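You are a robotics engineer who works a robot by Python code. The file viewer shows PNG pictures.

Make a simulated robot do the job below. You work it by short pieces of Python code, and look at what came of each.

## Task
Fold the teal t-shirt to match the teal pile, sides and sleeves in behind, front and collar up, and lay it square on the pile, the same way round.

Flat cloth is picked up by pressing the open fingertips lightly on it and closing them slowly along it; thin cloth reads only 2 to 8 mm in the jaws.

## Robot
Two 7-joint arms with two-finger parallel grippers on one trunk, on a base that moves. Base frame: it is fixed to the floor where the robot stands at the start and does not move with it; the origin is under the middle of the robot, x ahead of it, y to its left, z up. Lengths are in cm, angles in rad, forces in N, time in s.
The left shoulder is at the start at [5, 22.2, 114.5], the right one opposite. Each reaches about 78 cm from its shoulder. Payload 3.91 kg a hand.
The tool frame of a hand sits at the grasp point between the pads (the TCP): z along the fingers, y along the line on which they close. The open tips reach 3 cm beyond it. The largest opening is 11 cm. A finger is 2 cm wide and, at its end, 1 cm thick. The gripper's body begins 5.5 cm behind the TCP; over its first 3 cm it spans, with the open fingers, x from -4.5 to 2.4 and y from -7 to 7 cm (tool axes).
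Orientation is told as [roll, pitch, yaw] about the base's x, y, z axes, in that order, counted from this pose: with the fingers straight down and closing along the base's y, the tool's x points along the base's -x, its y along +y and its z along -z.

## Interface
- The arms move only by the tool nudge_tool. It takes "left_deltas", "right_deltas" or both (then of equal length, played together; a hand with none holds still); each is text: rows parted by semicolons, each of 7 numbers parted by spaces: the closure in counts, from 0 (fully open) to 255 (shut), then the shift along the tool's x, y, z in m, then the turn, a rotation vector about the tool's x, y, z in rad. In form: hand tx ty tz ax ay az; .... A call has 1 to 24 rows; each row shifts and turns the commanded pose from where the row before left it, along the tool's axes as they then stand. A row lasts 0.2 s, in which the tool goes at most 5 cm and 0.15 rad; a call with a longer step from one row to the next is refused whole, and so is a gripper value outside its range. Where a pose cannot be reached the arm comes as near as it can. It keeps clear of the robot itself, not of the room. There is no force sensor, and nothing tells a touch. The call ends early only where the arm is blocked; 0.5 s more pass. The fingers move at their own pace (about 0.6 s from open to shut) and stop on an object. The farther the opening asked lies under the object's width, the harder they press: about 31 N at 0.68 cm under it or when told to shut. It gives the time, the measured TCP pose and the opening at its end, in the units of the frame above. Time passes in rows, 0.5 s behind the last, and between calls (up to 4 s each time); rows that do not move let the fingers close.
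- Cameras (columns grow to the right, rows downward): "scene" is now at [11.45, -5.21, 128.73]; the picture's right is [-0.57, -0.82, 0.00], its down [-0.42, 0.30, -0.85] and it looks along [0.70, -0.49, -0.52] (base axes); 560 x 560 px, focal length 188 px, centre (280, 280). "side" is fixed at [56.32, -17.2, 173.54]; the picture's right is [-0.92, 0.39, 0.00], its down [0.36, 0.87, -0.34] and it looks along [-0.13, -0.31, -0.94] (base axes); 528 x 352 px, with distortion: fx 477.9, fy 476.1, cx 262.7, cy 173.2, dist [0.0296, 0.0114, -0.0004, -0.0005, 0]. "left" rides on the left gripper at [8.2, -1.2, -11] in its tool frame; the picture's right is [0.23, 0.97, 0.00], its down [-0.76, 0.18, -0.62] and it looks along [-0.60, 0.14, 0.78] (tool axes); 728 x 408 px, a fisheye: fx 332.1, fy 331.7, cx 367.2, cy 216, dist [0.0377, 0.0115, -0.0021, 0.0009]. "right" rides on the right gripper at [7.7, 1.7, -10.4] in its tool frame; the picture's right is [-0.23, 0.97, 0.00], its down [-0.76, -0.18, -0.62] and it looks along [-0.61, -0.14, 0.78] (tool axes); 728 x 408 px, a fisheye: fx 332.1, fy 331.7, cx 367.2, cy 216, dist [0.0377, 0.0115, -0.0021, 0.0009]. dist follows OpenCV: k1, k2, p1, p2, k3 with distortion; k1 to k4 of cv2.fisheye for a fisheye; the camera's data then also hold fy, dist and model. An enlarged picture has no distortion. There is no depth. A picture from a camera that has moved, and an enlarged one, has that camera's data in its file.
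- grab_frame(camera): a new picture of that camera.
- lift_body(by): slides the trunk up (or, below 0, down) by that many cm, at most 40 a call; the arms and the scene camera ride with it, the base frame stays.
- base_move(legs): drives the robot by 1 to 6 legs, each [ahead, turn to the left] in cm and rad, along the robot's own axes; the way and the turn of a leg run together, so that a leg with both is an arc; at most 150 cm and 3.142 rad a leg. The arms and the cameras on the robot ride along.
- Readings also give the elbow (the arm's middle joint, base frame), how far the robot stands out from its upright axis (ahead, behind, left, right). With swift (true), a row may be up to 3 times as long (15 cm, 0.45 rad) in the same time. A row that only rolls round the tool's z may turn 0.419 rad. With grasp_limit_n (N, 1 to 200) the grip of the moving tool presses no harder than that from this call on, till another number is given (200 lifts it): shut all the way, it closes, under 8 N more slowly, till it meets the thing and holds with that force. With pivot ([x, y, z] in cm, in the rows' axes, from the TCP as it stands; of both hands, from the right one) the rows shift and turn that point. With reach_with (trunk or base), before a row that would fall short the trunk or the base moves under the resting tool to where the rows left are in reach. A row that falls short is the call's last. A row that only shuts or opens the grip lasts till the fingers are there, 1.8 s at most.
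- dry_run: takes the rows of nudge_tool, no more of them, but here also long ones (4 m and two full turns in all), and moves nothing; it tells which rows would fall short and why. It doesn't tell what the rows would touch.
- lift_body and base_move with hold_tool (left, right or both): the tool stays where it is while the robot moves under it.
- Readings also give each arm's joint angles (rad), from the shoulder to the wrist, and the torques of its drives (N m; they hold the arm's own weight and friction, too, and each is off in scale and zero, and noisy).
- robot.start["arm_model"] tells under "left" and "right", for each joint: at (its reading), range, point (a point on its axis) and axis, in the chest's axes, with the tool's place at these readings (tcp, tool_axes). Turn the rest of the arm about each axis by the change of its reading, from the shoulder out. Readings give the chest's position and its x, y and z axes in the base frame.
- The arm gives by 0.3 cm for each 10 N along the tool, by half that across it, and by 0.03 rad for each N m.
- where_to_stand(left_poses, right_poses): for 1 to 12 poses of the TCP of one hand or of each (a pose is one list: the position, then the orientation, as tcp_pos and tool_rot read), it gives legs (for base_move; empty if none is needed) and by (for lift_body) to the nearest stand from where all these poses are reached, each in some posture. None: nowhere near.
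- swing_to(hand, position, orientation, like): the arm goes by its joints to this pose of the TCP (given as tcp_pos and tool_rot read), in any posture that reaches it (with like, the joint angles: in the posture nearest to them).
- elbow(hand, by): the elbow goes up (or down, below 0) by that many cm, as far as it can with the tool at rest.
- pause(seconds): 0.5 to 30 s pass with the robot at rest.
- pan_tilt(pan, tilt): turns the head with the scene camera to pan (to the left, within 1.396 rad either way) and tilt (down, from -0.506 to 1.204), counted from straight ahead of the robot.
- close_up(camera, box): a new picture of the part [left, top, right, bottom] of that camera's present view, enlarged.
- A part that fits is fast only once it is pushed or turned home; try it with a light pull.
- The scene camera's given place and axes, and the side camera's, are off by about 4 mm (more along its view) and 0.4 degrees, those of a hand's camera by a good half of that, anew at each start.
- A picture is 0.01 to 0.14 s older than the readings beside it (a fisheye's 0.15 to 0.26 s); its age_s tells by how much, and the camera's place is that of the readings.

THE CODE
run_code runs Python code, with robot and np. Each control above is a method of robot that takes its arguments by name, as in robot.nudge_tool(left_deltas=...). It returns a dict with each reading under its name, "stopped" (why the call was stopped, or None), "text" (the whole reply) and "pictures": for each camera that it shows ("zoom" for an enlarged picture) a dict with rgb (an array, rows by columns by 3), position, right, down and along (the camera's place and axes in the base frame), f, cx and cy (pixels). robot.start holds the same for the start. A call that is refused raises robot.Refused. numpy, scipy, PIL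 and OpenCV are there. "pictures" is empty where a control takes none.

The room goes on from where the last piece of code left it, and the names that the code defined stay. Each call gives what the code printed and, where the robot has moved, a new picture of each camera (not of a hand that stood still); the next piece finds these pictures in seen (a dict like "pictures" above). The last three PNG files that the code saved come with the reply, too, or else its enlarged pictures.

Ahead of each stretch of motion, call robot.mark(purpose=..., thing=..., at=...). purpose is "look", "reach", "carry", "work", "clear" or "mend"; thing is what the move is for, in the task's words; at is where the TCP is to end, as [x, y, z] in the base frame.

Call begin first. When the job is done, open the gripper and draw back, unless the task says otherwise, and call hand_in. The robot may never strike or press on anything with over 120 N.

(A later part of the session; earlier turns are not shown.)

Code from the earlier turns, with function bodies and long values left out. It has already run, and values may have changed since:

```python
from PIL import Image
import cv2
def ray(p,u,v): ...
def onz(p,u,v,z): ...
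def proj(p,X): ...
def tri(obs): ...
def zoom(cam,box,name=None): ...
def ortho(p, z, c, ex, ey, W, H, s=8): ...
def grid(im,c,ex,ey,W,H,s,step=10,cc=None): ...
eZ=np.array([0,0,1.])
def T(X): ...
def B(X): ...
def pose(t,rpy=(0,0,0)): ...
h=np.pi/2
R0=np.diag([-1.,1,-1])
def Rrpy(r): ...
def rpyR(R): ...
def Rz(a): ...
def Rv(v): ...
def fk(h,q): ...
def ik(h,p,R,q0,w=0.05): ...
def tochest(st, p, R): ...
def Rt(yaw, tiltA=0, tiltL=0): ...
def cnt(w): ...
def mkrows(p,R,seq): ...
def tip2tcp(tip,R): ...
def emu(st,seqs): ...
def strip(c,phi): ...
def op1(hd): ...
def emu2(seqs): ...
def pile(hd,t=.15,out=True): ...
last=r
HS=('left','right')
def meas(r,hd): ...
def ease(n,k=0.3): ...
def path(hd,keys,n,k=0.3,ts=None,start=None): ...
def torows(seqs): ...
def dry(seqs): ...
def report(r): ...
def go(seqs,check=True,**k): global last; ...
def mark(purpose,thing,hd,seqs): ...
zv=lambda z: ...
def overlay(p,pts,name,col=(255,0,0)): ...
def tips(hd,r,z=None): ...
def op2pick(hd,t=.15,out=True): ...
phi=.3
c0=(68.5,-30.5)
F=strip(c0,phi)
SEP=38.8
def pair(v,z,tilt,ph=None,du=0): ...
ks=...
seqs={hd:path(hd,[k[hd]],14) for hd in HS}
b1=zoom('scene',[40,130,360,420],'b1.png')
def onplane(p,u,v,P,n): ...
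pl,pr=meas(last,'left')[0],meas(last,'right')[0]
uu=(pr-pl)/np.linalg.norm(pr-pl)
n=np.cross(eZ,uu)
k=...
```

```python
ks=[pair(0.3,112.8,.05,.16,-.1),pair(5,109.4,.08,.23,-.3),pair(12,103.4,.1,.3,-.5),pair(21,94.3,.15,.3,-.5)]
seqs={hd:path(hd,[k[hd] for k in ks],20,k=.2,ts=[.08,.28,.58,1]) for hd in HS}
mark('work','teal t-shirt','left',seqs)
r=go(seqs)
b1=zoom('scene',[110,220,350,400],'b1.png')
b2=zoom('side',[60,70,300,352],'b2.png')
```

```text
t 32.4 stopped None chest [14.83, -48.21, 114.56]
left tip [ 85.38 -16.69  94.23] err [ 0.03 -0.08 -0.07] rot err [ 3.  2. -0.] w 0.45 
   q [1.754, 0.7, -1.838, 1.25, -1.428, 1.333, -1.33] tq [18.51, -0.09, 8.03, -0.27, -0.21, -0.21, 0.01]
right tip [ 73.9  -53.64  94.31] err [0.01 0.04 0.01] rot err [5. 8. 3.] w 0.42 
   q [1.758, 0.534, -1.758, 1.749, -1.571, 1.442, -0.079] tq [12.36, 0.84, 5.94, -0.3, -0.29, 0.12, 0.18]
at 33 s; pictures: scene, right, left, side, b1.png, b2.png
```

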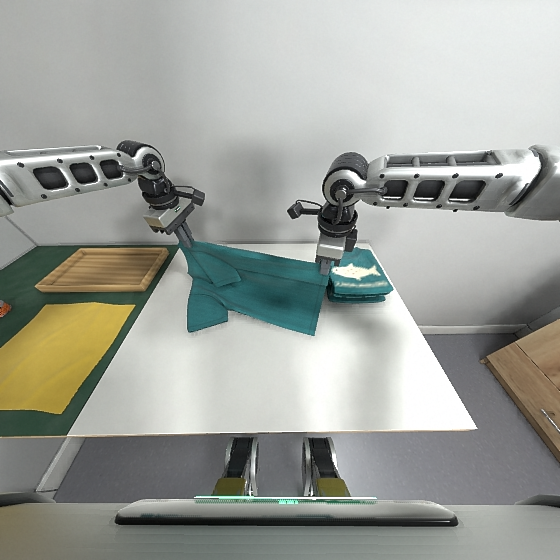

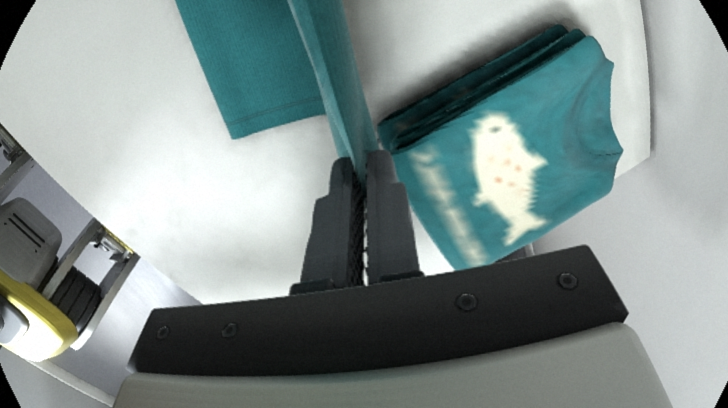

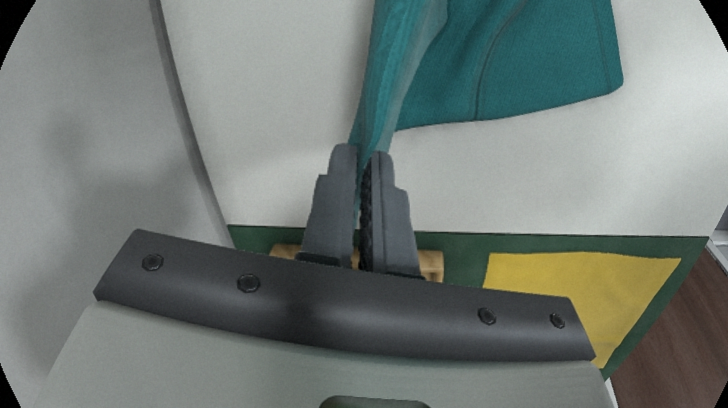

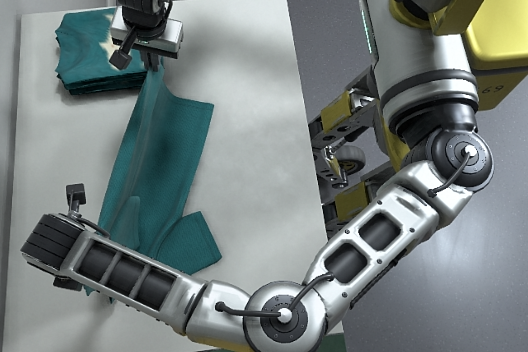

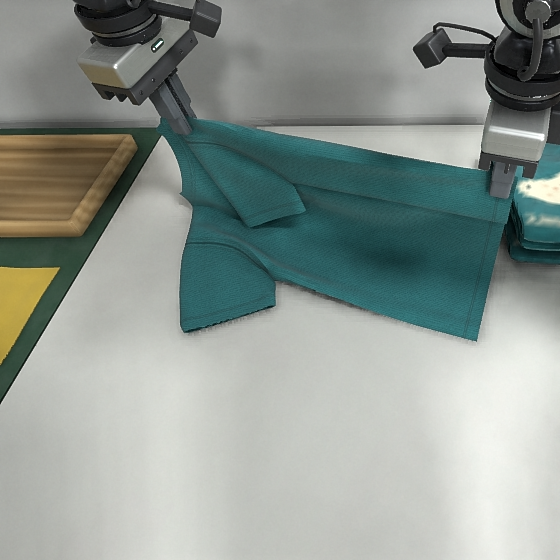

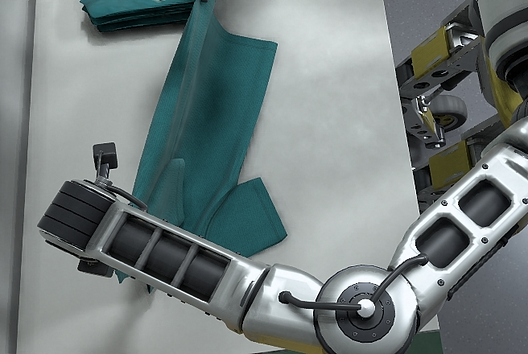

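```python
o_=F(0,0,0); u_=F(1,0,0)-o_; v_=F(0,1,0)-o_
def UV(X): X=np.array(X)-o_; return np.array([X@u_,X@v_,X[2]])
Q=dict(seen)
for k,o in {'hem2':[(b1,477,340),(b2,277,43),(Q['right'],232,138)],'sl2in':[(b1,275,305),(b2,260,177)],'sl2tip':[(b1,183,332),(b2,287,236),(Q['left'],622,88)],'pit2':[(b1,275,279),(b2,235,187)],'sl1in':[(b1,305,211),(b2,180,158)],'sh2':[(b1,187,242),(Q['left'],477,121)]}.items():
    X,e=tri(o); print(k,UV(T(X)),e)
for uv in [(477,340),(400,317),(330,296),(275,279)]: print(UV(T(onz(b1,*uv,80.5))))
for uv in [(277,43),(262,105),(245,160)]: print(UV(T(onz(b2,*uv,80.5))))
print('sl1tip',[UV(T(onz(b1,251,227,z))) for z in (81,82,83,84)])
c1=zoom('scene',[170,235,260,340],'c1.png'); c2=zoom('side',[80,170,230,310],'c2.png'); c3=zoom('left',[330,0,640,170],'c3.png')
```

```text
hem2 [44.16 10.49 80.46] [0.31, 0.11, 0.21]
sl2in [20.14  8.16 80.41] [0.16, 0.16]
sl2tip [11.78  1.85 80.65] [0.12, 0.25, 0.2]
pit2 [17.99 11.92 79.78] [0.22, 0.22]
sl1in [19.63 19.88 85.25] [0.04, 0.04]
sh2 [ 4.59 13.28 81.36] [0.12, 0.12]
[44.43 10.66 80.5 ]
[35.2  11.01 80.5 ]
[26.12 11.36 80.5 ]
[18.43 11.73 80.5 ]
[44.06 10.39 80.5 ]
[32.25 10.41 80.5 ]
[22.39 11.02 80.5 ]
sl1tip [array([11.35, 18.44, 81.  ]), array([12.03, 17.7 , 82.  ]), array([12.71, 16.96, 83.  ]), array([13.4 , 16.23, 84.  ])]
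at 33 s; pictures: c1.png, c2.png, c3.png
```

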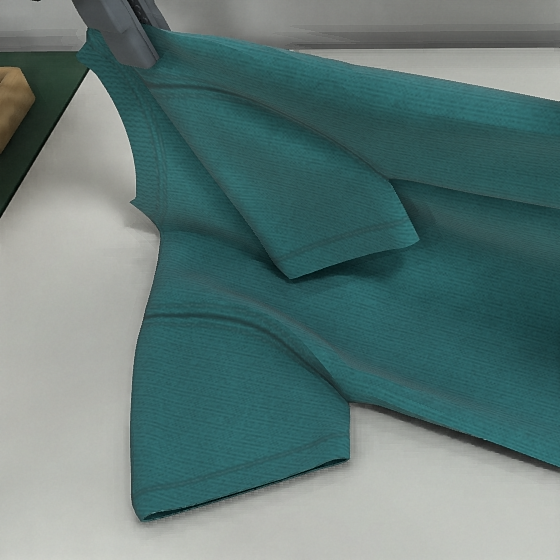

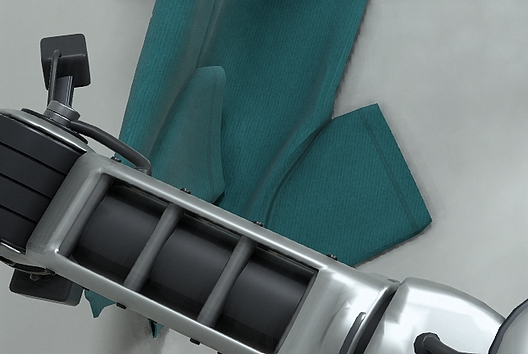

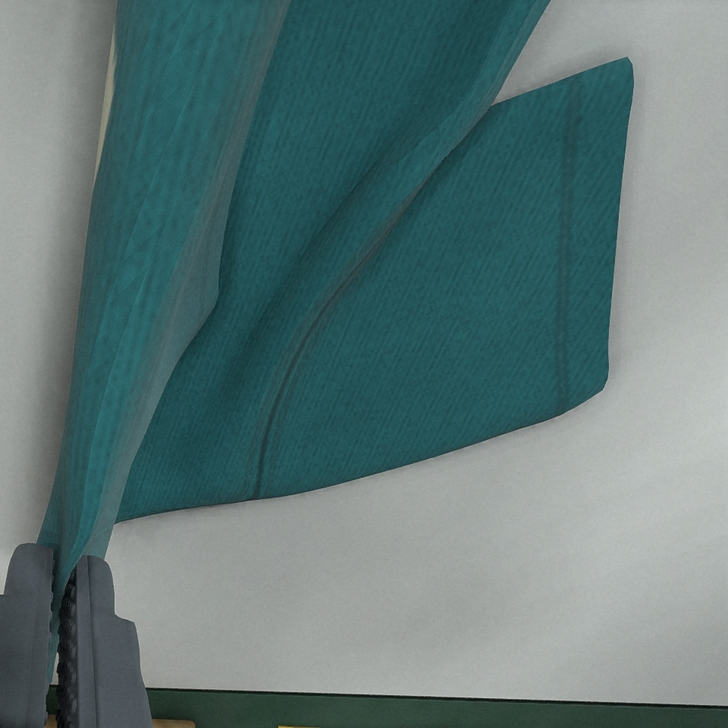

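```python
Z=80.1
ks=[pair(17,Z+15.1,.15,.3,-.5),pair(13,Z+13.4,.25,.3,-.5),pair(9.3,Z+9,.4,.3,-.5),pair(6.3,Z+5,.52,.3,-.5),pair(3.8,Z+2.3,.6,.3,-.5),pair(2.4,Z+1.6,.6,.3,-.5)]
seqs={hd:path(hd,[k[hd] for k in ks],22,k=.2,ts=[.16,.33,.55,.76,.92,1]) for hd in HS}
print(dry({hd:seqs[hd]+[pair(1.4,Z+1.5,.6,.3,-.5)[hd],pair(-2.5,Z+2,.45,.3,-.5)[hd]] for hd in HS}))
mark('work','teal t-shirt','left',seqs)
r=go(seqs)
b1=zoom('scene',[130,240,350,400],'b1.png')
b2=zoom('side',[80,70,290,340],'b2.png')
```

```text
every row is in reach
t 37.6 stopped None chest [14.82, -48.21, 114.35]
left tip [ 67.56 -11.17  81.68] err [-0.03 -0.06 -0.02] rot err [ 3.  4. -2.] w 0.45 
   q [1.475, 1.515, -2.051, 2.204, -2.403, 0.634, -0.775] tq [7.53, 0.83, 7.82, 2.48, -0.25, -0.28, 0.06]
right tip [ 56.12 -48.14  81.81] err [-0.    0.04  0.11] rot err [-0.  5. -1.] w 0.42 
   q [1.497, 0.044, -2.142, 2.299, -2.302, 1.74, 1.105] tq [9.13, 0.52, 3.94, 2.21, -0.14, 0.63, 0.06]
at 38 s; pictures: scene, right, left, side, b1.png, b2.png
```

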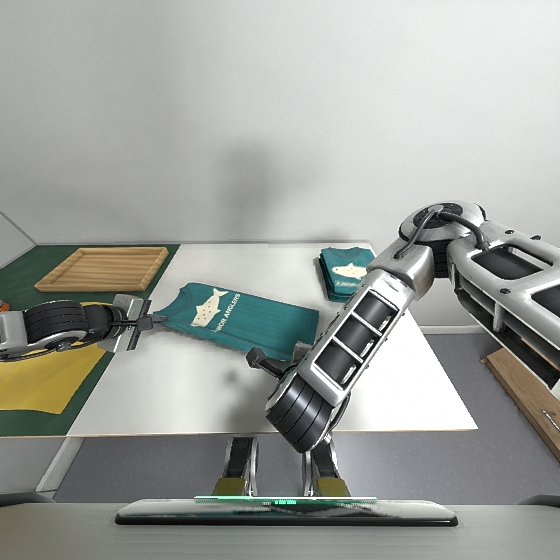

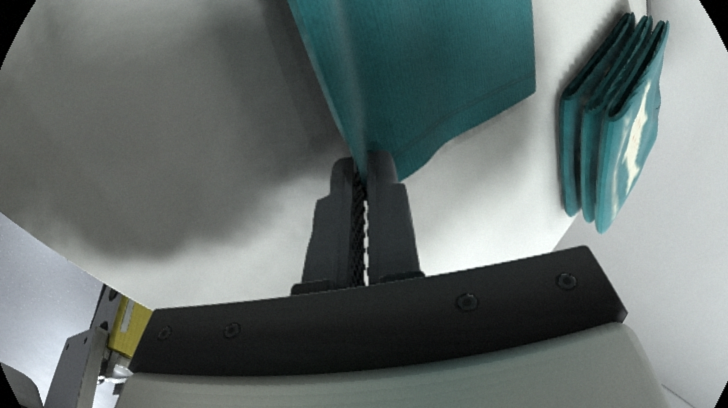

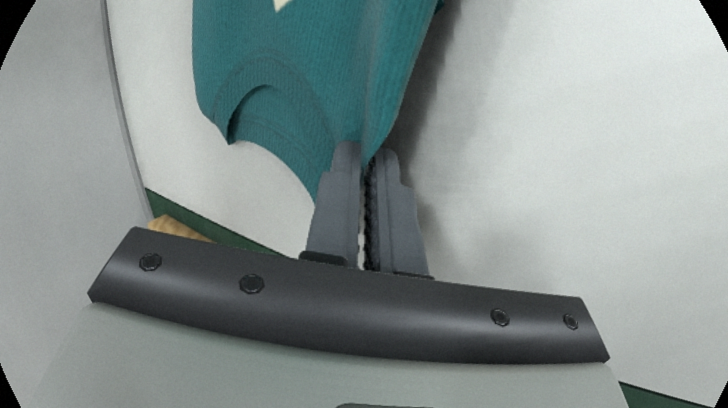

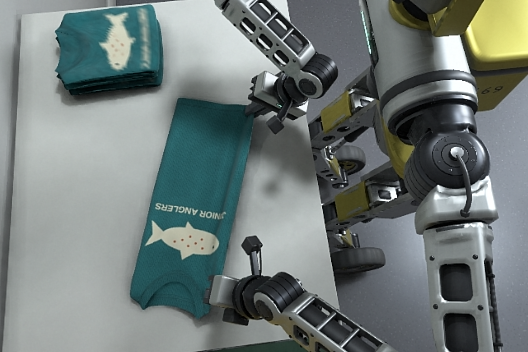

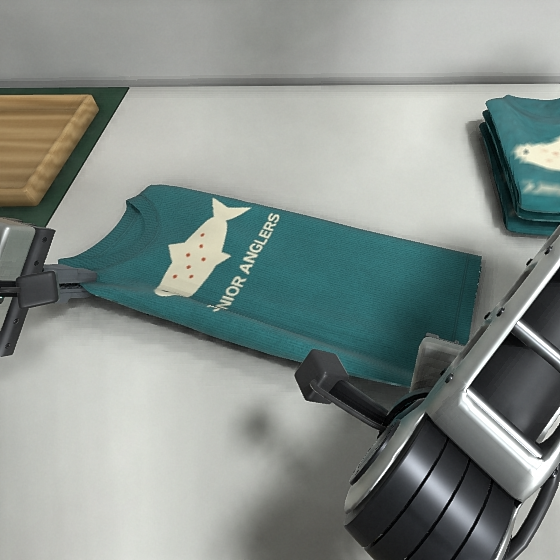

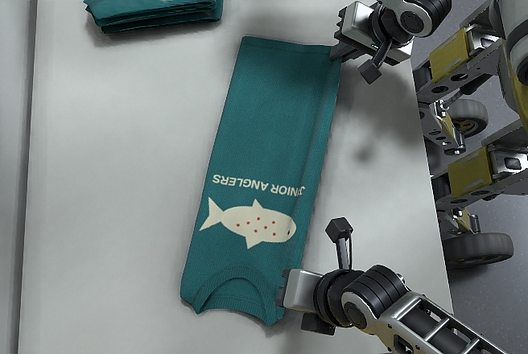

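```python
def orthoUV(p,z,name,u0=22,v0=9,W=56,H=32,s=16):
    c=B(F(u0,v0,0)); im=ortho(p,z,c,B(u_),-B(v_),W,H,s).copy()
    for a in range(-10,60,5):
        x=int((a-u0+W/2)*s); cv2.line(im,(x,0),(x,H*s),(255,255,0),1); cv2.putText(im,str(a),(x+2,12),0,0.4,(255,0,0),1)
    for a in (-3,0,3,9,15,18,21):
        y=int((v0-a+H/2)*s); cv2.line(im,(0,y),(W*s,y),(255,255,0),1); cv2.putText(im,str(a),(2,y-2),0,0.4,(255,0,0),1)
    Image.fromarray(im).save(name)
orthoUV(b2,81.2,'o1.png'); orthoUV(b1,81.2,'o2.png')
for k,o in {'neckF':[(b1,126,200),(b2,197,313)],'tailtop':[(b1,212,198),(b2,200,229)],'tailbot':[(b1,251,208),(b2,209,198)],'S':[(b1,274,213),(b2,213,178)],'hemF':[(b1,481,256),(b2,243,37)],'fin':[(b1,169,245),(b2,246,247)],'fin2':[(b1,227,257),(b2,255,199)]}.items():
    X,e=tri(o); print(k,UV(T(X)),e)
c3=zoom('left',[170,0,470,220],'c3.png')
```

```text
neckF [-0.33 14.39 80.68] [0.12, 0.12]
tailtop [11.23 16.59 82.39] [0.1, 0.1]
tailbot [16.2  16.78 81.78] [0.25, 0.25]
S [19.29 16.89 81.82] [0.18, 0.18]
hemF [44.23 18.44 80.76] [0.27, 0.27]
fin [ 9.88  9.33 81.8 ] [0.02, 0.02]
fin2 [17.12  9.69 81.88] [0.01, 0.01]
at 38 s; pictures: o1.png, o2.png, c3.png
```

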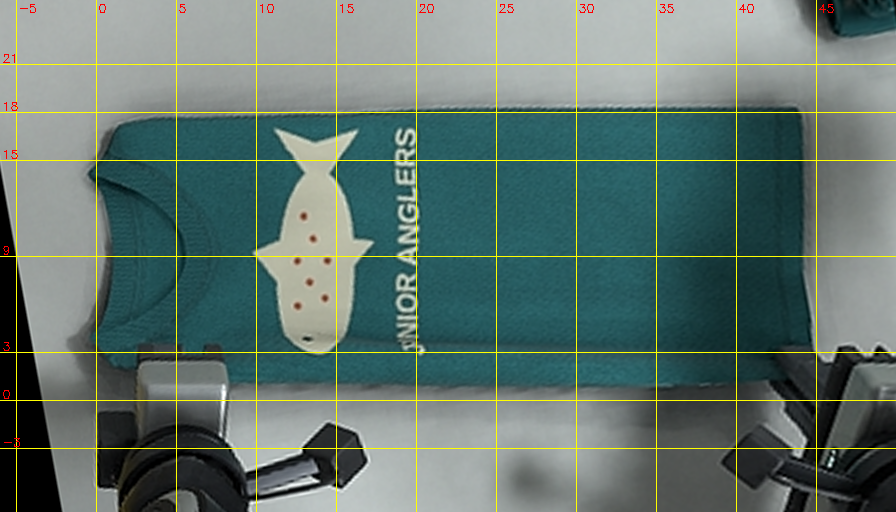

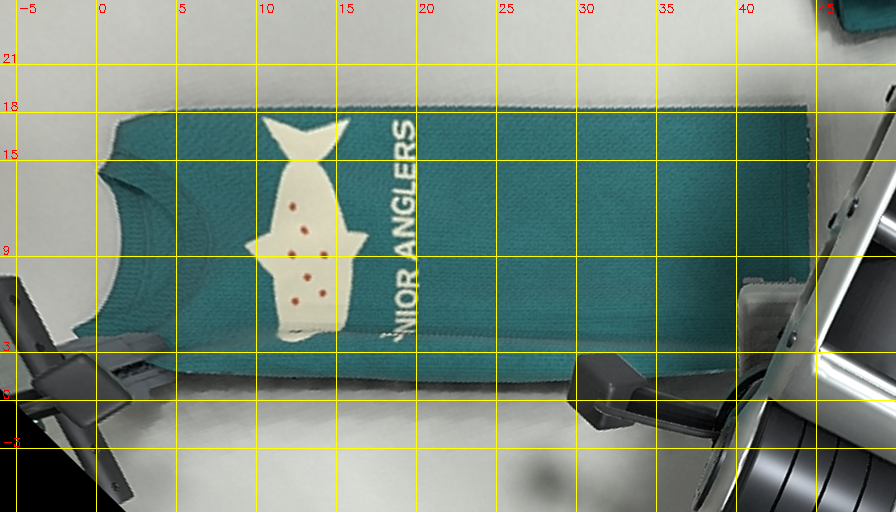

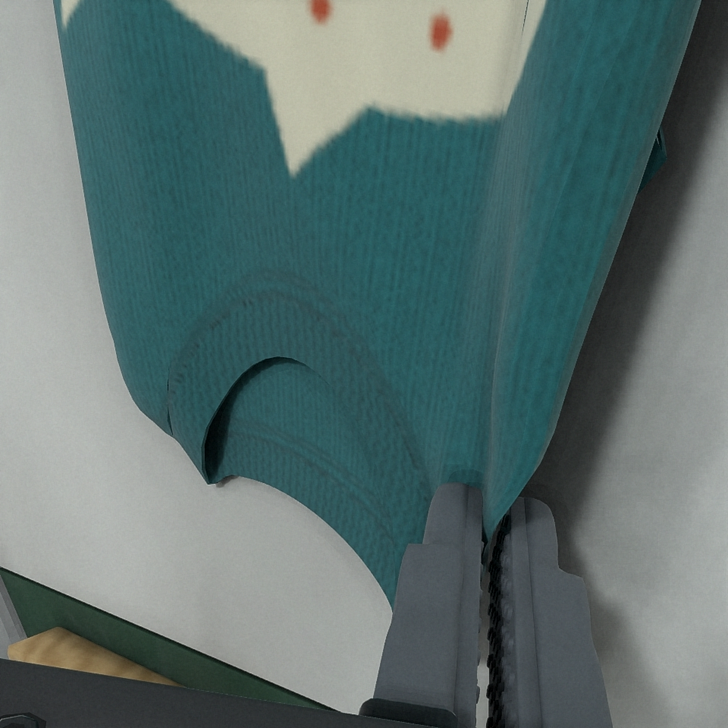

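```python
def pw(v,z,t,w):
    k=pair(v,z,t,.3,-.5); return {hd:(k[hd][0],k[hd][1],w) for hd in HS}
ks=[pw(2.1,81.6,.6,0),pw(1.8,81.55,.6,0),pw(1.5,81.7,.6,1.3),pw(1.1,81.95,.6,2.3),pw(0.7,82.1,.6,3.3),pw(0.2,82.15,.59,3.3),pw(-0.5,82.2,.56,3.3),pw(-1.3,82.4,.52,3.3),pw(-2.1,82.8,.47,3.3),pw(-2.7,83.6,.41,3.3),pw(-3.0,84.8,.34,3.3),pw(-2.9,86.3,.27,3.3),pw(-2.6,87.6,.21,3.3),pw(-2.4,88.2,.18,3.3)]
seqs={hd:[k[hd] for k in ks] for hd in HS}
mark('clear','teal t-shirt','left',seqs)
r=go(seqs)
b1=zoom('scene',[130,240,350,400],'b1.png')
b2=zoom('side',[80,70,290,340],'b2.png')
orthoUV(b2,81.3,'o1.png')
```

```text
t 41.0 stopped None chest [14.82, -48.2, 114.59]
left tip [62.99 -9.79 88.23] err [-0.01 -0.1   0.03] rot err [-0. -0. -2.] w 3.36 
   q [1.616, 1.504, -1.799, 2.231, -1.763, 1.262, -1.107] tq [7.5, 0.04, 7.92, 1.41, 0.05, -0.15, 0.0]
right tip [ 51.53 -46.75  88.31] err [-0.01  0.01  0.11] rot err [-2. -1.  3.] w 3.33 
   q [1.597, 0.251, -1.792, 2.395, -1.827, 1.546, 0.876] tq [8.52, -0.09, 4.64, 1.13, -0.17, 0.29, 0.12]
at 41 s; pictures: scene, right, left, side, b1.png, b2.png, o1.png
```

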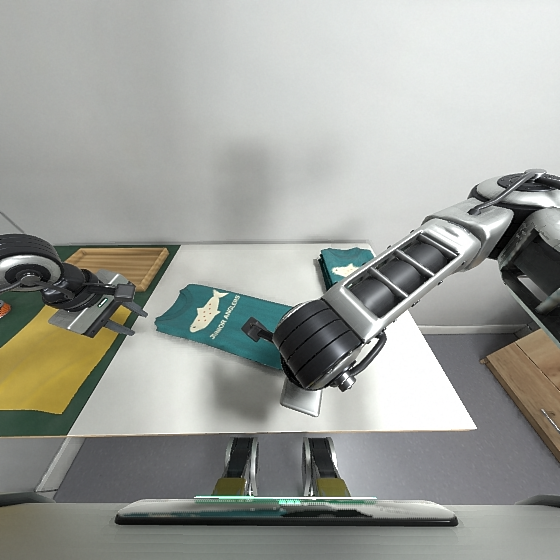

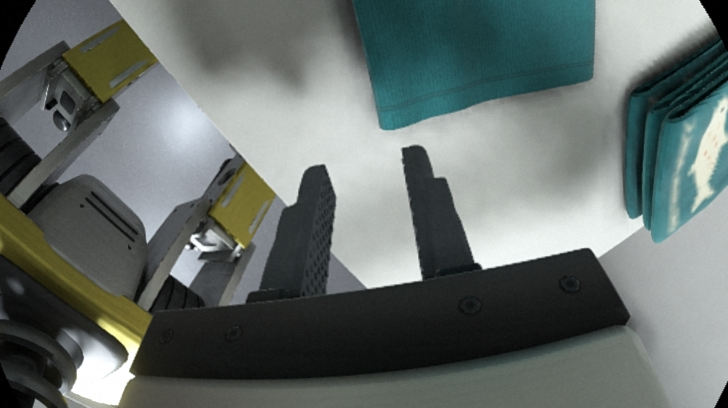

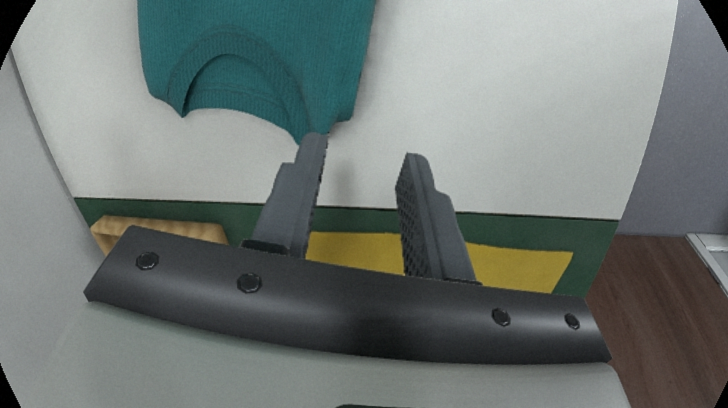

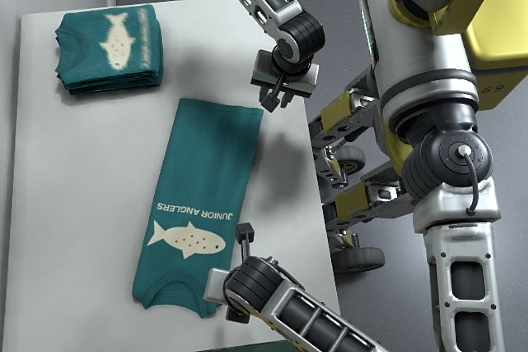

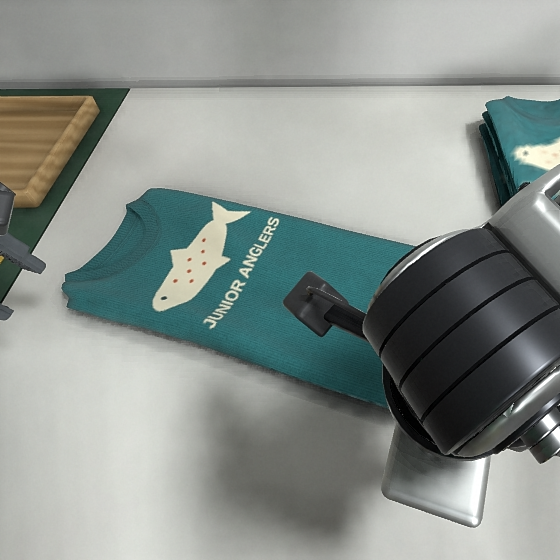

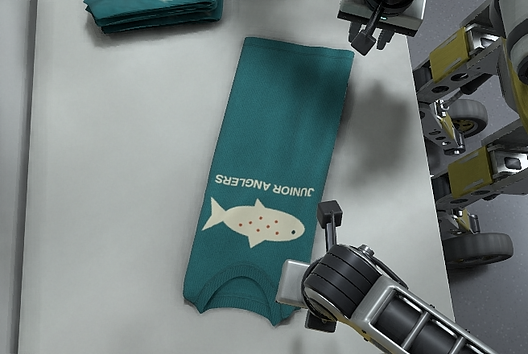

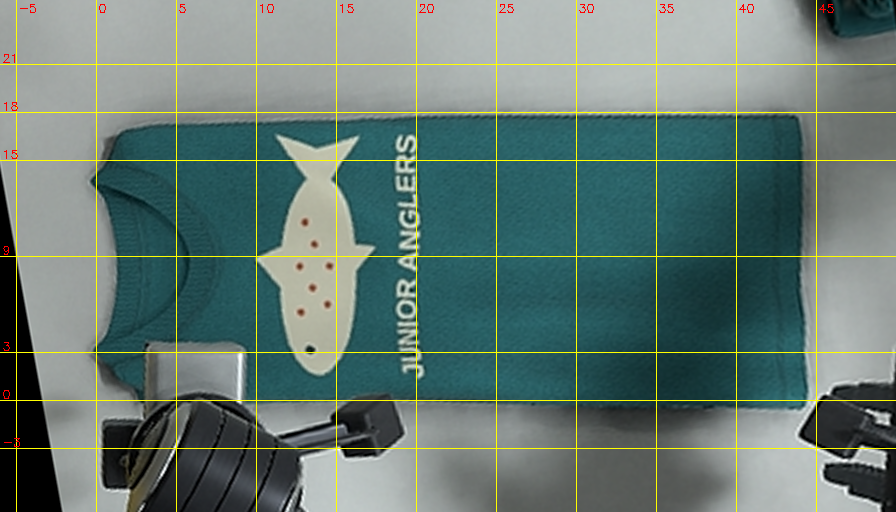

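```python
HALF=7.3
def duo(M,yaw,pitch,w,tL,tR,half=None):
    half=HALF if half is None else half
    Rm=Rz(yaw)@Rv([0,-pitch,0]); l=Rm[:,1]; M=np.array(M,float)
    return {'left':(M+half*l,Rm@Rv([-tL,0,0])@Rz(h)@R0,w),'right':(M-half*l,Rm@Rv([tR,0,0])@Rz(h)@R0,w)}
y0=h-phi; UF=22.7; VC=8.9
for tL,tR in [(0,0),(.1,0),(.15,0),(.2,0),(.1,.1),(.15,.1),(.15,.15)]:
    ks=[duo(F(UF,VC,87),y0,0,6.5,tL,tR),duo(F(UF,VC,80.2),y0,0,6.5,tL,tR),duo(F(UF,VC,102),y0,0,0,tL,tR),duo((76,-48,108),.6,.4,0,tL,tR),duo((88,-62,108),.1,.7,0,tL,tR),duo((96,-66.3,105),0,.7,0,tL,tR),duo((86,-66.3,96),0,.6,0,tL,tR),duo((76.5,-66.3,87.5),0,.6,0,tL,tR),duo((72,-66.3,88),0,.55,4,tL,tR)]
    print(tL,tR,dry({hd:[k[hd] for k in ks] for hd in HS}))
```

```text
0 0 left hand would fall short: row 6, 7 (row 6: joint 2 at its end (1 is at the shoulder); short by 7.1 cm and 0.07 rad; the last pose is in reach with the trunk moved by 5.0 cm; with reach_with the robot looks for a place from which the rows are in reach)
0.1 0 left hand would fall short: row 6, 7 (row 6: joint 2 at its end (1 is at the shoulder); short by 4.6 cm and 0.052 rad; another posture of the arm reaches the last pose; with reach_with the robot looks for a place from which the rows are in reach)
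0.15 0 left hand would fall short: row 6, 7 (row 6: joint 2 at its end (1 is at the shoulder); short by 3.7 cm and 0.035 rad; another posture of the arm reaches the last pose; with reach_with the robot looks for a place from which the rows are in reach)
0.2 0 left hand would fall short: row 6 (row 6: joint 2 at its end (1 is at the shoulder); short by 2.8 cm and 0.017 rad; another posture of the arm reaches the last pose; with reach_with the robot looks for a place from which the rows are in reach)
0.1 0.1 left hand would fall short: row 6, 7 (row 6: joint 2 at its end (1 is at the shoulder); short by 4.6 cm and 0.052 rad; another posture of the arm reaches the last pose; with reach_with the robot looks for a place from which the rows are in reach)
0.15 0.1 left hand would fall short: row 6, 7 (row 6: joint 2 at its end (1 is at the shoulder); short by 3.7 cm and 0.035 rad; another posture of the arm reaches the last pose; with reach_with the robot looks for a place from which the rows are in reach)
0.15 0.15 left hand would fall short: row 6, 7 (row 6: joint 2 at its end (1 is at the shoulder); short by 3.7 cm and 0.035 rad; another posture of the arm reaches the last pose; with reach_with the robot looks for a place from which the rows are in reach)
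at 41 s; pictures: scene, side
```

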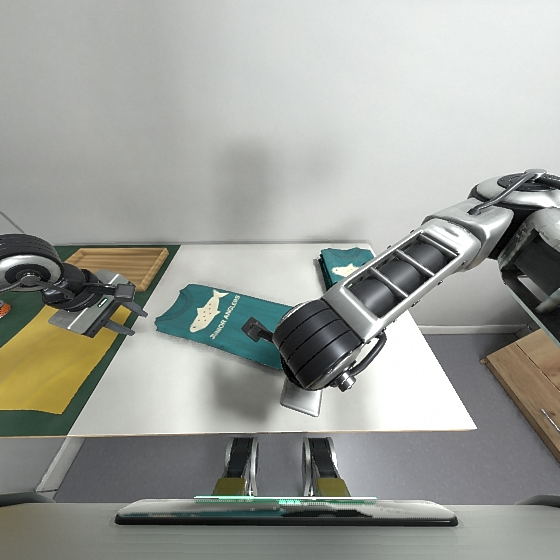

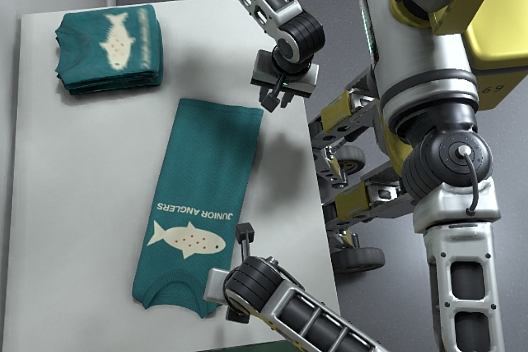

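```python
from scipy.spatial import cKDTree
def boxpts(lo,hi,s=1.0):
    g=[np.linspace(a,b,max(2,int((b-a)/s)+1)) for a,b in zip(lo,hi)]
    return np.stack(np.meshgrid(*g),-1).reshape(-1,3)
def handpts(hd):
    cy=-1.5 if hd=='left' else 1.8
    P=[boxpts((-4.5,-7,-10),(2.4,7,-5.5)),boxpts((-1,-5,-5.5),(1,5,3)),boxpts((6,cy-2.8,-14.5),(11.4,cy+2.8,-9)),boxpts((3,cy-1,-14),(7,cy+1,-12))]
    c=boxpts((-4.5,-4.5,-16),(4.5,4.5,-10)); P.append(c[np.hypot(c[:,0],c[:,1])<=4.6])
    c=boxpts((-7,-7,-26),(7,7,-12)); P.append(c[np.linalg.norm(c-[0,0,-19],axis=1)<=6.8])
    return np.vstack(P)
HP={hd:handpts(hd) for hd in HS}
def gap(a,b):
    A=HP['left']@a[1].T+tip2tcp(a[0],a[1]); Bp=HP['right']@b[1].T+tip2tcp(b[0],b[1])
    return cKDTree(A).query(Bp)[0].min()
for tL,tR in [(0,0),(.1,.1),(.15,.1),(.17,.12),(.15,.15)]:
    k=duo(F(UF,VC,87),y0,0,6.5,tL,tR); print(tL,tR,gap(k['left'],k['right']))
k=duo(F(UF,VC,87),y0,0,6.5,0,0,half=3); print(dry({hd:[k[hd]] for hd in HS}))
tL,tR=.16,.11
k=duo(F(UF,VC,84.5),y0,0,6.5,tL,tR)
seqs={'left':path('left',[(F(11,0.5,89),Rz(-phi)@Rt(h+.75,.1),4.9),k['left']],16),
      'right':path('right',[(F(35,12,89.5),Rz(-phi)@Rt(-h-.85,.05),4.9),k['right']],16)}
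print([round(gap(a,b),1) for a,b in zip(seqs['left'],seqs['right'])]); print(dry(seqs))
```

```text
0 0 0.18999999999999617
0.1 0.1 1.3128752886028359
0.15 0.1 1.9358334973695006
0.17 0.12 2.50319589228296
0.15 0.15 2.6155244684066794
left hand would fall short: row 1 (row 1: the arm would meet the other arm; short by 3.1 cm and 0.227 rad; another posture of the arm reaches the last pose; with reach_with the robot looks for a place from which the rows are in reach)
right hand would fall short: row 1 (row 1: the arm would meet the other arm; short by 1.2 cm and 0.07 rad; another posture of the arm reaches the last pose; with reach_with the robot looks for a place from which the rows are in reach)
[np.float64(15.8), np.float64(15.1), np.float64(14.1), np.float64(13.0), np.float64(12.3), np.float64(12.3), np.float64(10.5), np.float64(8.3), np.float64(6.5), np.float64(4.5), np.float64(1.7), np.float64(0.5), np.float64(0.7), np.float64(1.5), np.float64(2.1), np.float64(2.2)]
every row is in reach
at 41 s; pictures: scene, side
```

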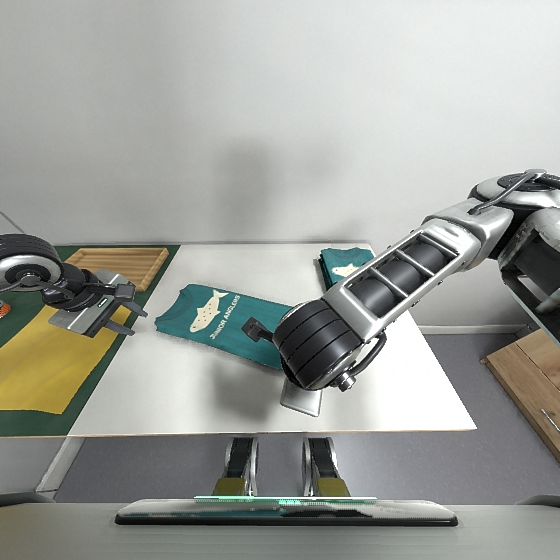

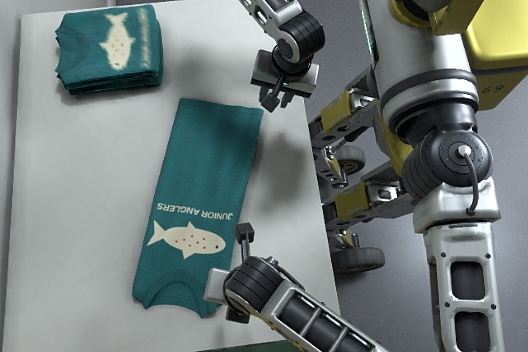

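```python
tL,tR=.13,.09
k=duo(F(UF,VC,84.5),y0,0,6.5,tL,tR)
seqs={'left':path('left',[(F(11,-1.8,89),Rz(-phi)@Rt(h+.85,.15),4.9),k['left']],17,ts=[.55,1]),
      'right':path('right',[(F(34,14,89.5),Rz(-phi)@Rt(-h-1.0,0.0),4.9),k['right']],17,ts=[.52,1])}
# opening: widen in steps over 0.3 cm
for hd in HS:
    ws=[3.3]*5+list(np.linspace(3.3,6.5,7)[1:])+[6.5]*6
    seqs[hd]=[(a,b,w) for (a,b,_),w in zip(seqs[hd],ws)]
print([round(float(gap(a,b)),1) for a,b in zip(seqs['left'],seqs['right'])])
mark('reach','teal t-shirt','left',seqs)
r=go(seqs)
Q=dict(seen)
b1=zoom('right',[200,60,530,260]); b2=zoom('left',[200,60,530,260])
overlay(b1,tips('right',last,80.8),'b1.png'); overlay(b2,tips('left',last,80.8),'b2.png')
```

```text
[15.8, 15.2, 14.5, 13.9, 13.9, 14.7, 12.9, 11.9, 10.6, 8.3, 5.4, 3.0, 2.1, 1.6, 1.6, 1.6, 1.4]
Traceback (most recent call last):
  File "code30", line 12, in <module>
    r=go(seqs)
  File "code14", line 34, in go
    r=robot.nudge_tool(**torows(seqs),**k)
Refused: row 6 steps farther than a row can; nothing moved
at 41 s; pictures: scene, side
```

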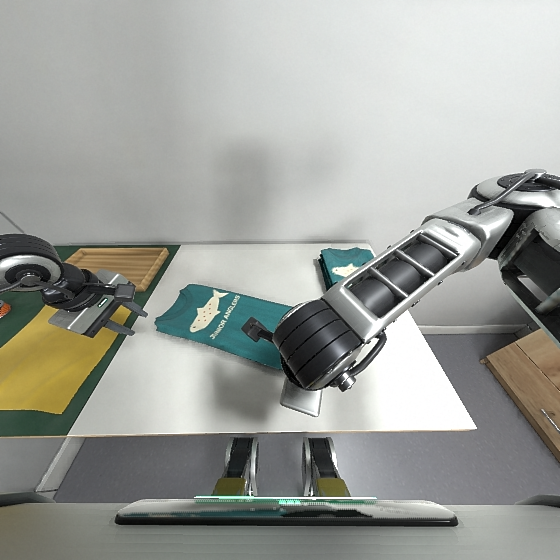

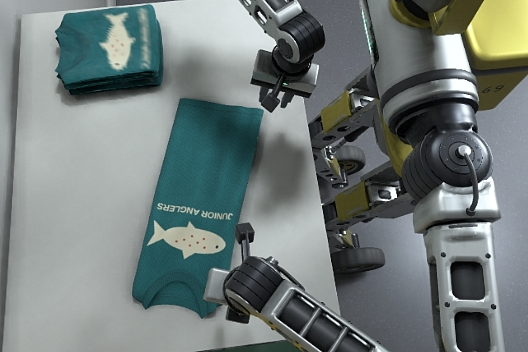

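```python
seqs={'left':path('left',[(F(11,-1.8,89),Rz(-phi)@Rt(h+.85,.15),4.9),k['left']],20,ts=[.55,1]),
      'right':path('right',[(F(34,14,89.5),Rz(-phi)@Rt(-h-1.0,0.0),4.9),k['right']],20,ts=[.52,1])}
for hd in HS:
    ws=[3.3]*6+list(np.linspace(3.3,6.5,7)[1:])+[6.5]*8
    seqs[hd]=[(a,b,w) for (a,b,_),w in zip(seqs[hd],ws)]
mark('reach','teal t-shirt','left',seqs)
r=go(seqs)
Q=dict(seen)
b1=zoom('right',[200,60,530,260]); b2=zoom('left',[200,60,530,260])
overlay(b1,tips('right',last,80.8),'b1.png'); overlay(b2,tips('left',last,80.8),'b2.png')
```

```text
t 45.3 stopped None chest [14.82, -48.2, 114.52]
left tip [ 61.36 -28.58  84.51] err [-0.01 -0.08  0.01] rot err [ 2. -2. -4.] w 6.46 
   q [1.503, 0.829, -1.827, 2.276, -1.936, 1.323, 1.215] tq [11.56, 0.27, 6.86, 2.28, -0.21, -0.16, 0.01]
right tip [ 75.26 -32.8   84.5 ] err [-0.06  0.02  0.  ] rot err [3. 3. 1.] w 6.5 
   q [1.429, -0.218, -1.653, 0.803, -1.543, 1.461, 1.304] tq [13.98, -0.35, 4.41, 0.94, 0.01, -0.04, 0.12]
at 45 s; pictures: scene, right, left, side, b1.png, b2.png
```

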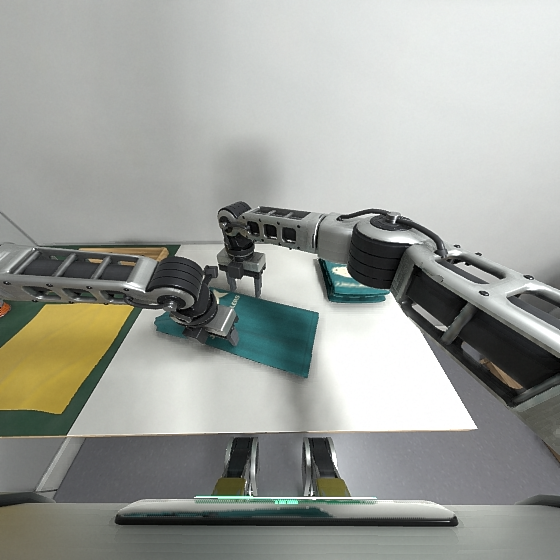

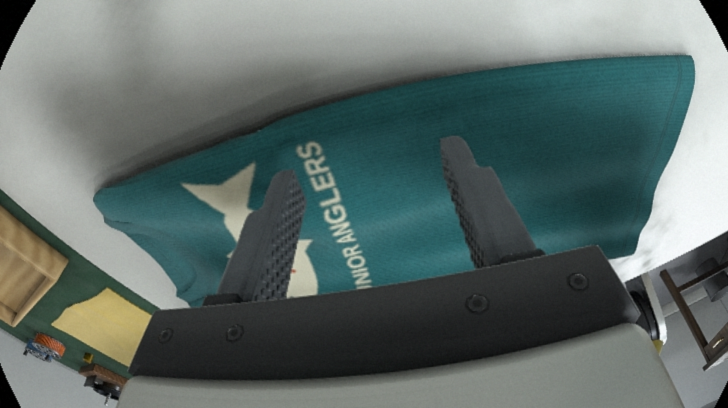

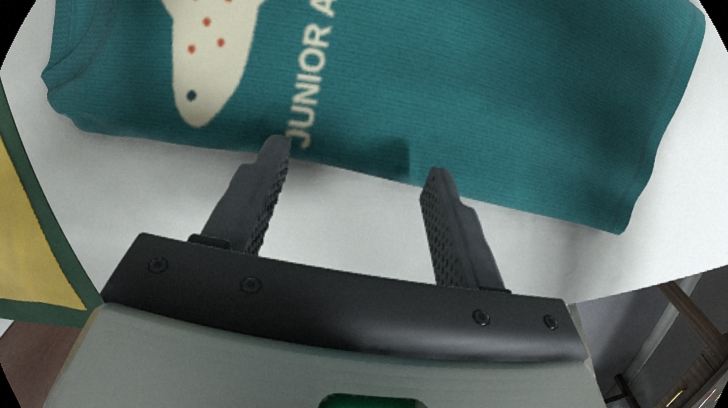

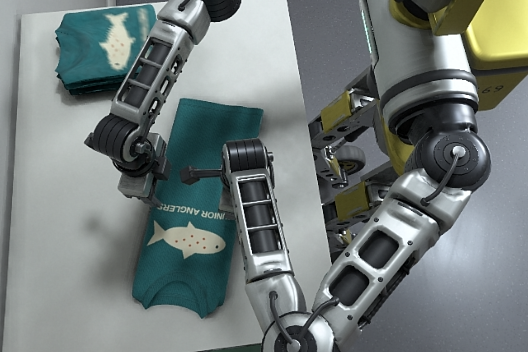

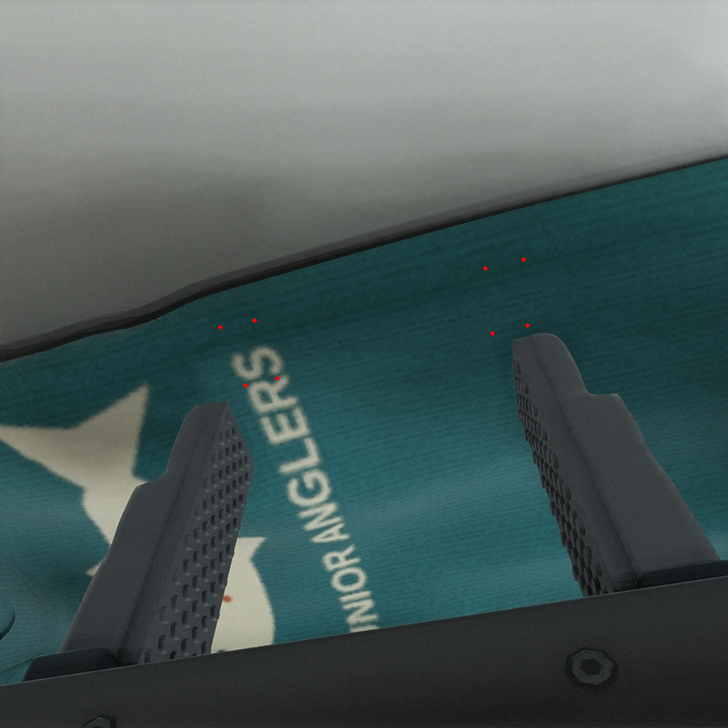

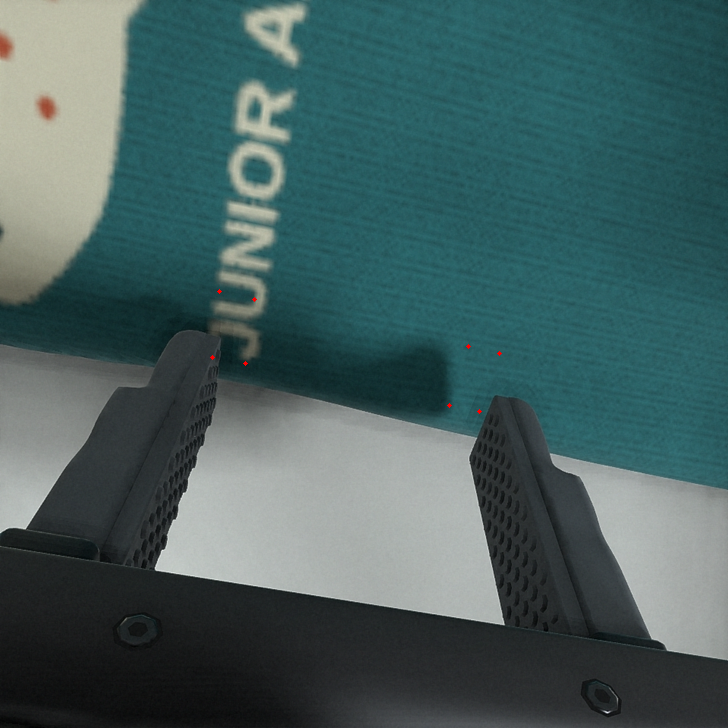

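```python
print([UV(T(onz(b1,*uv,80.5))) for uv in [(200,297),(400,240),(600,188)]])
print([UV(T(onz(b2,*uv,80.8))) for uv in [(100,361),(300,397),(600,462)]])
print('hem',UV(T(onz(Q['left'],622,234,80.7))),UV(T(onz(Q['right'],692,56,80.6))))
k=duo(F(UF,VC,80.25),y0,0,6.5,tL,tR)
seqs={hd:path(hd,[k[hd]],7,k=.5) for hd in HS}
mark('reach','teal t-shirt','left',seqs)
r=go(seqs)
b1=zoom('right',[200,60,530,260],'b1.png'); b2=zoom('left',[200,60,530,260],'b2.png')
```

```text
[array([18.16, 17.99, 80.5 ]), array([23.88, 18.27, 80.5 ]), array([28.98, 18.39, 80.5 ])]
[array([15.3, -0.2, 80.8]), array([21.35, -0.09, 80.8 ]), array([31.58, -0.31, 80.8 ])]
hem [  1.56 -23.95  80.7 ] [43.46 33.59 80.6 ]
t 47.0 stopped None chest [14.76, -48.2, 114.51]
left tip [ 61.37 -28.6   80.47] err [ 0.   -0.1   0.22] rot err [ 1. -3. -6.] w 6.43 
   q [1.428, 0.801, -1.899, 2.218, -2.051, 1.251, 1.229] tq [9.71, 0.18, 5.36, 2.11, -0.08, -0.24, 0.01]
right tip [ 75.33 -32.81  80.44] err [0.01 0.01 0.19] rot err [5. 2. 1.] w 6.5 
   q [1.354, -0.251, -1.688, 0.716, -1.573, 1.396, 1.257] tq [11.8, -1.53, 2.85, 0.57, -0.09, -0.02, 0.04]
at 48 s; pictures: scene, right, left, side, b1.png, b2.png
```

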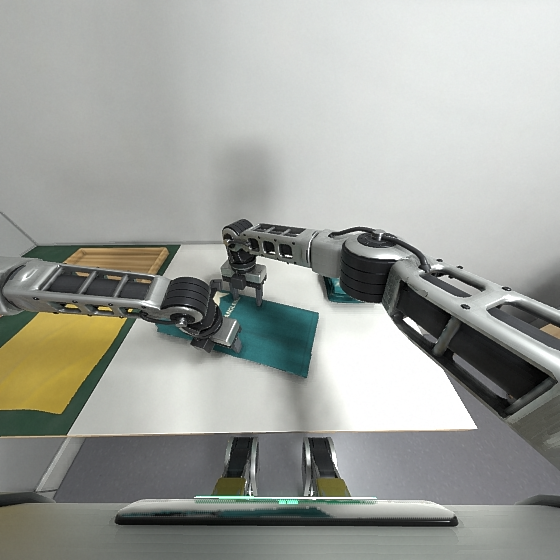

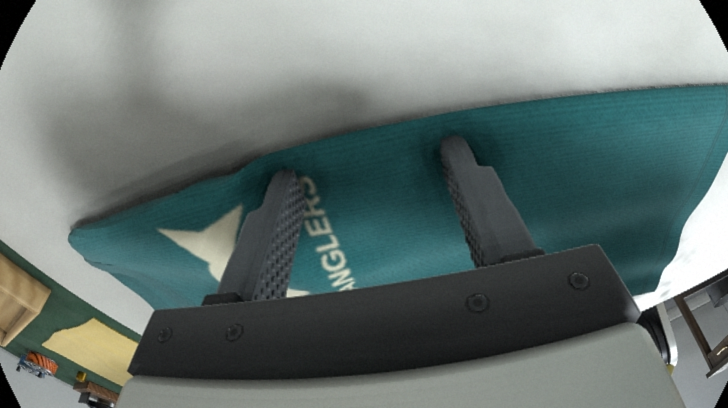

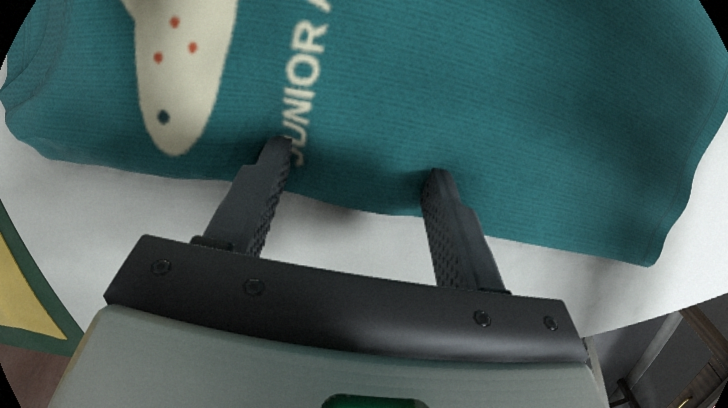

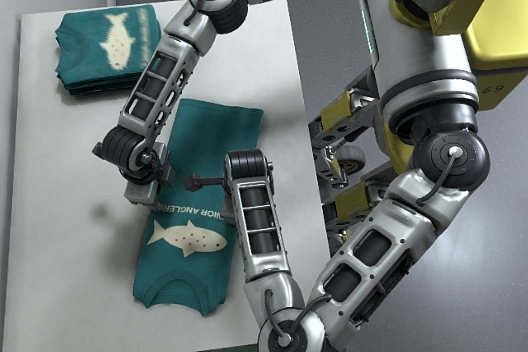

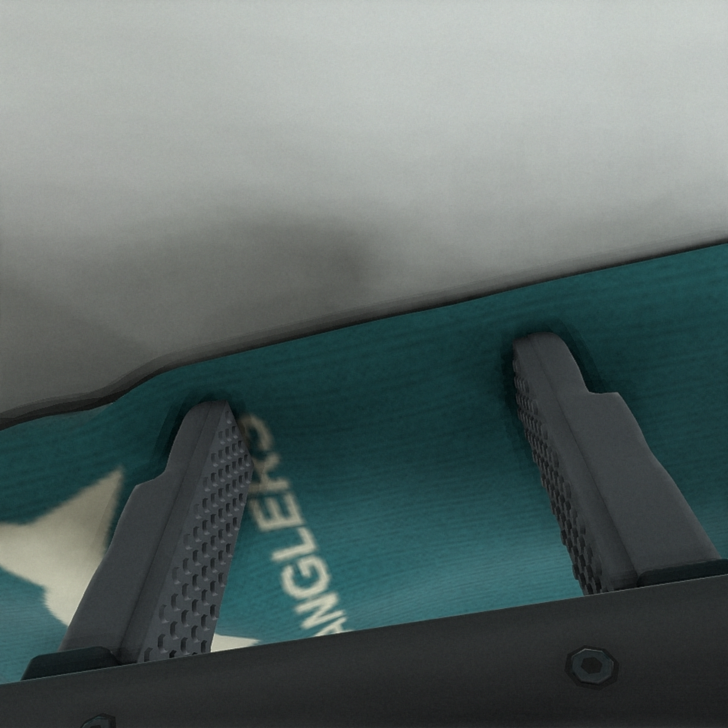

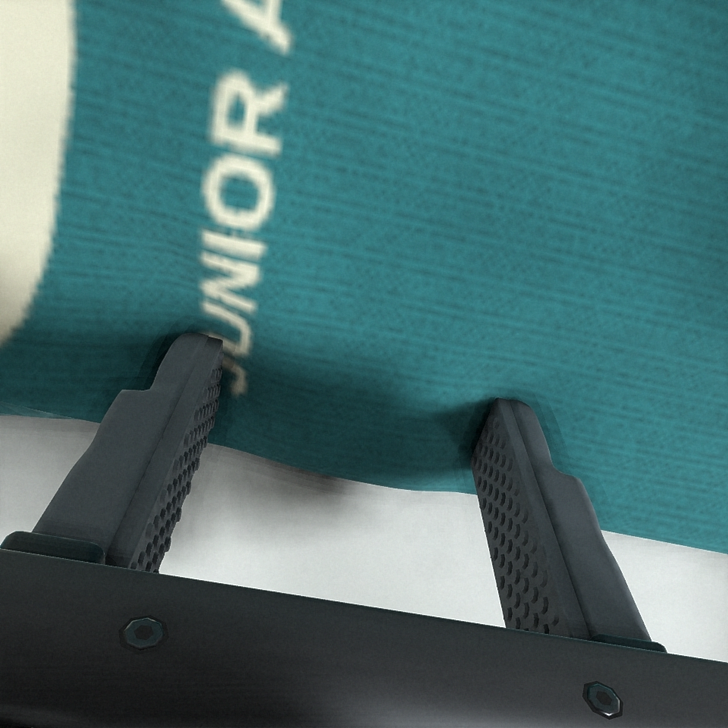

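```python
k=duo(F(UF,VC,80.2),y0,0,6.5,tL,tR)
seqs={hd:[(k[hd][0],k[hd][1],w) for w in np.linspace(6.0,0,13)] for hd in HS}
mark('work','teal t-shirt','left',seqs)
r=go(seqs)
b1=zoom('right',[200,60,530,260],'b1.png'); b2=zoom('left',[200,20,530,260],'b2.png'); b3=zoom('side',[110,90,280,330],'b3.png')
```

```text
t 58.8 stopped None chest [14.76, -48.2, 114.49]
left tip [ 61.41 -28.65  80.48] err [ 0.04 -0.15  0.28] rot err [-3. -2. -0.] w 0.8 
   q [1.422, 0.803, -1.892, 2.217, -2.049, 1.251, 1.23] tq [9.6, 0.44, 5.06, 2.29, 0.0, -0.23, 0.01]
right tip [ 75.31 -32.8   80.46] err [-0.01  0.02  0.26] rot err [6. 5. 5.] w 0.7 
   q [1.354, -0.255, -1.688, 0.709, -1.569, 1.4, 1.25] tq [11.73, -1.11, 2.9, 0.63, -0.05, 0.04, 0.1]
at 59 s; pictures: scene, right, left, side, b1.png, b2.png, b3.png
```

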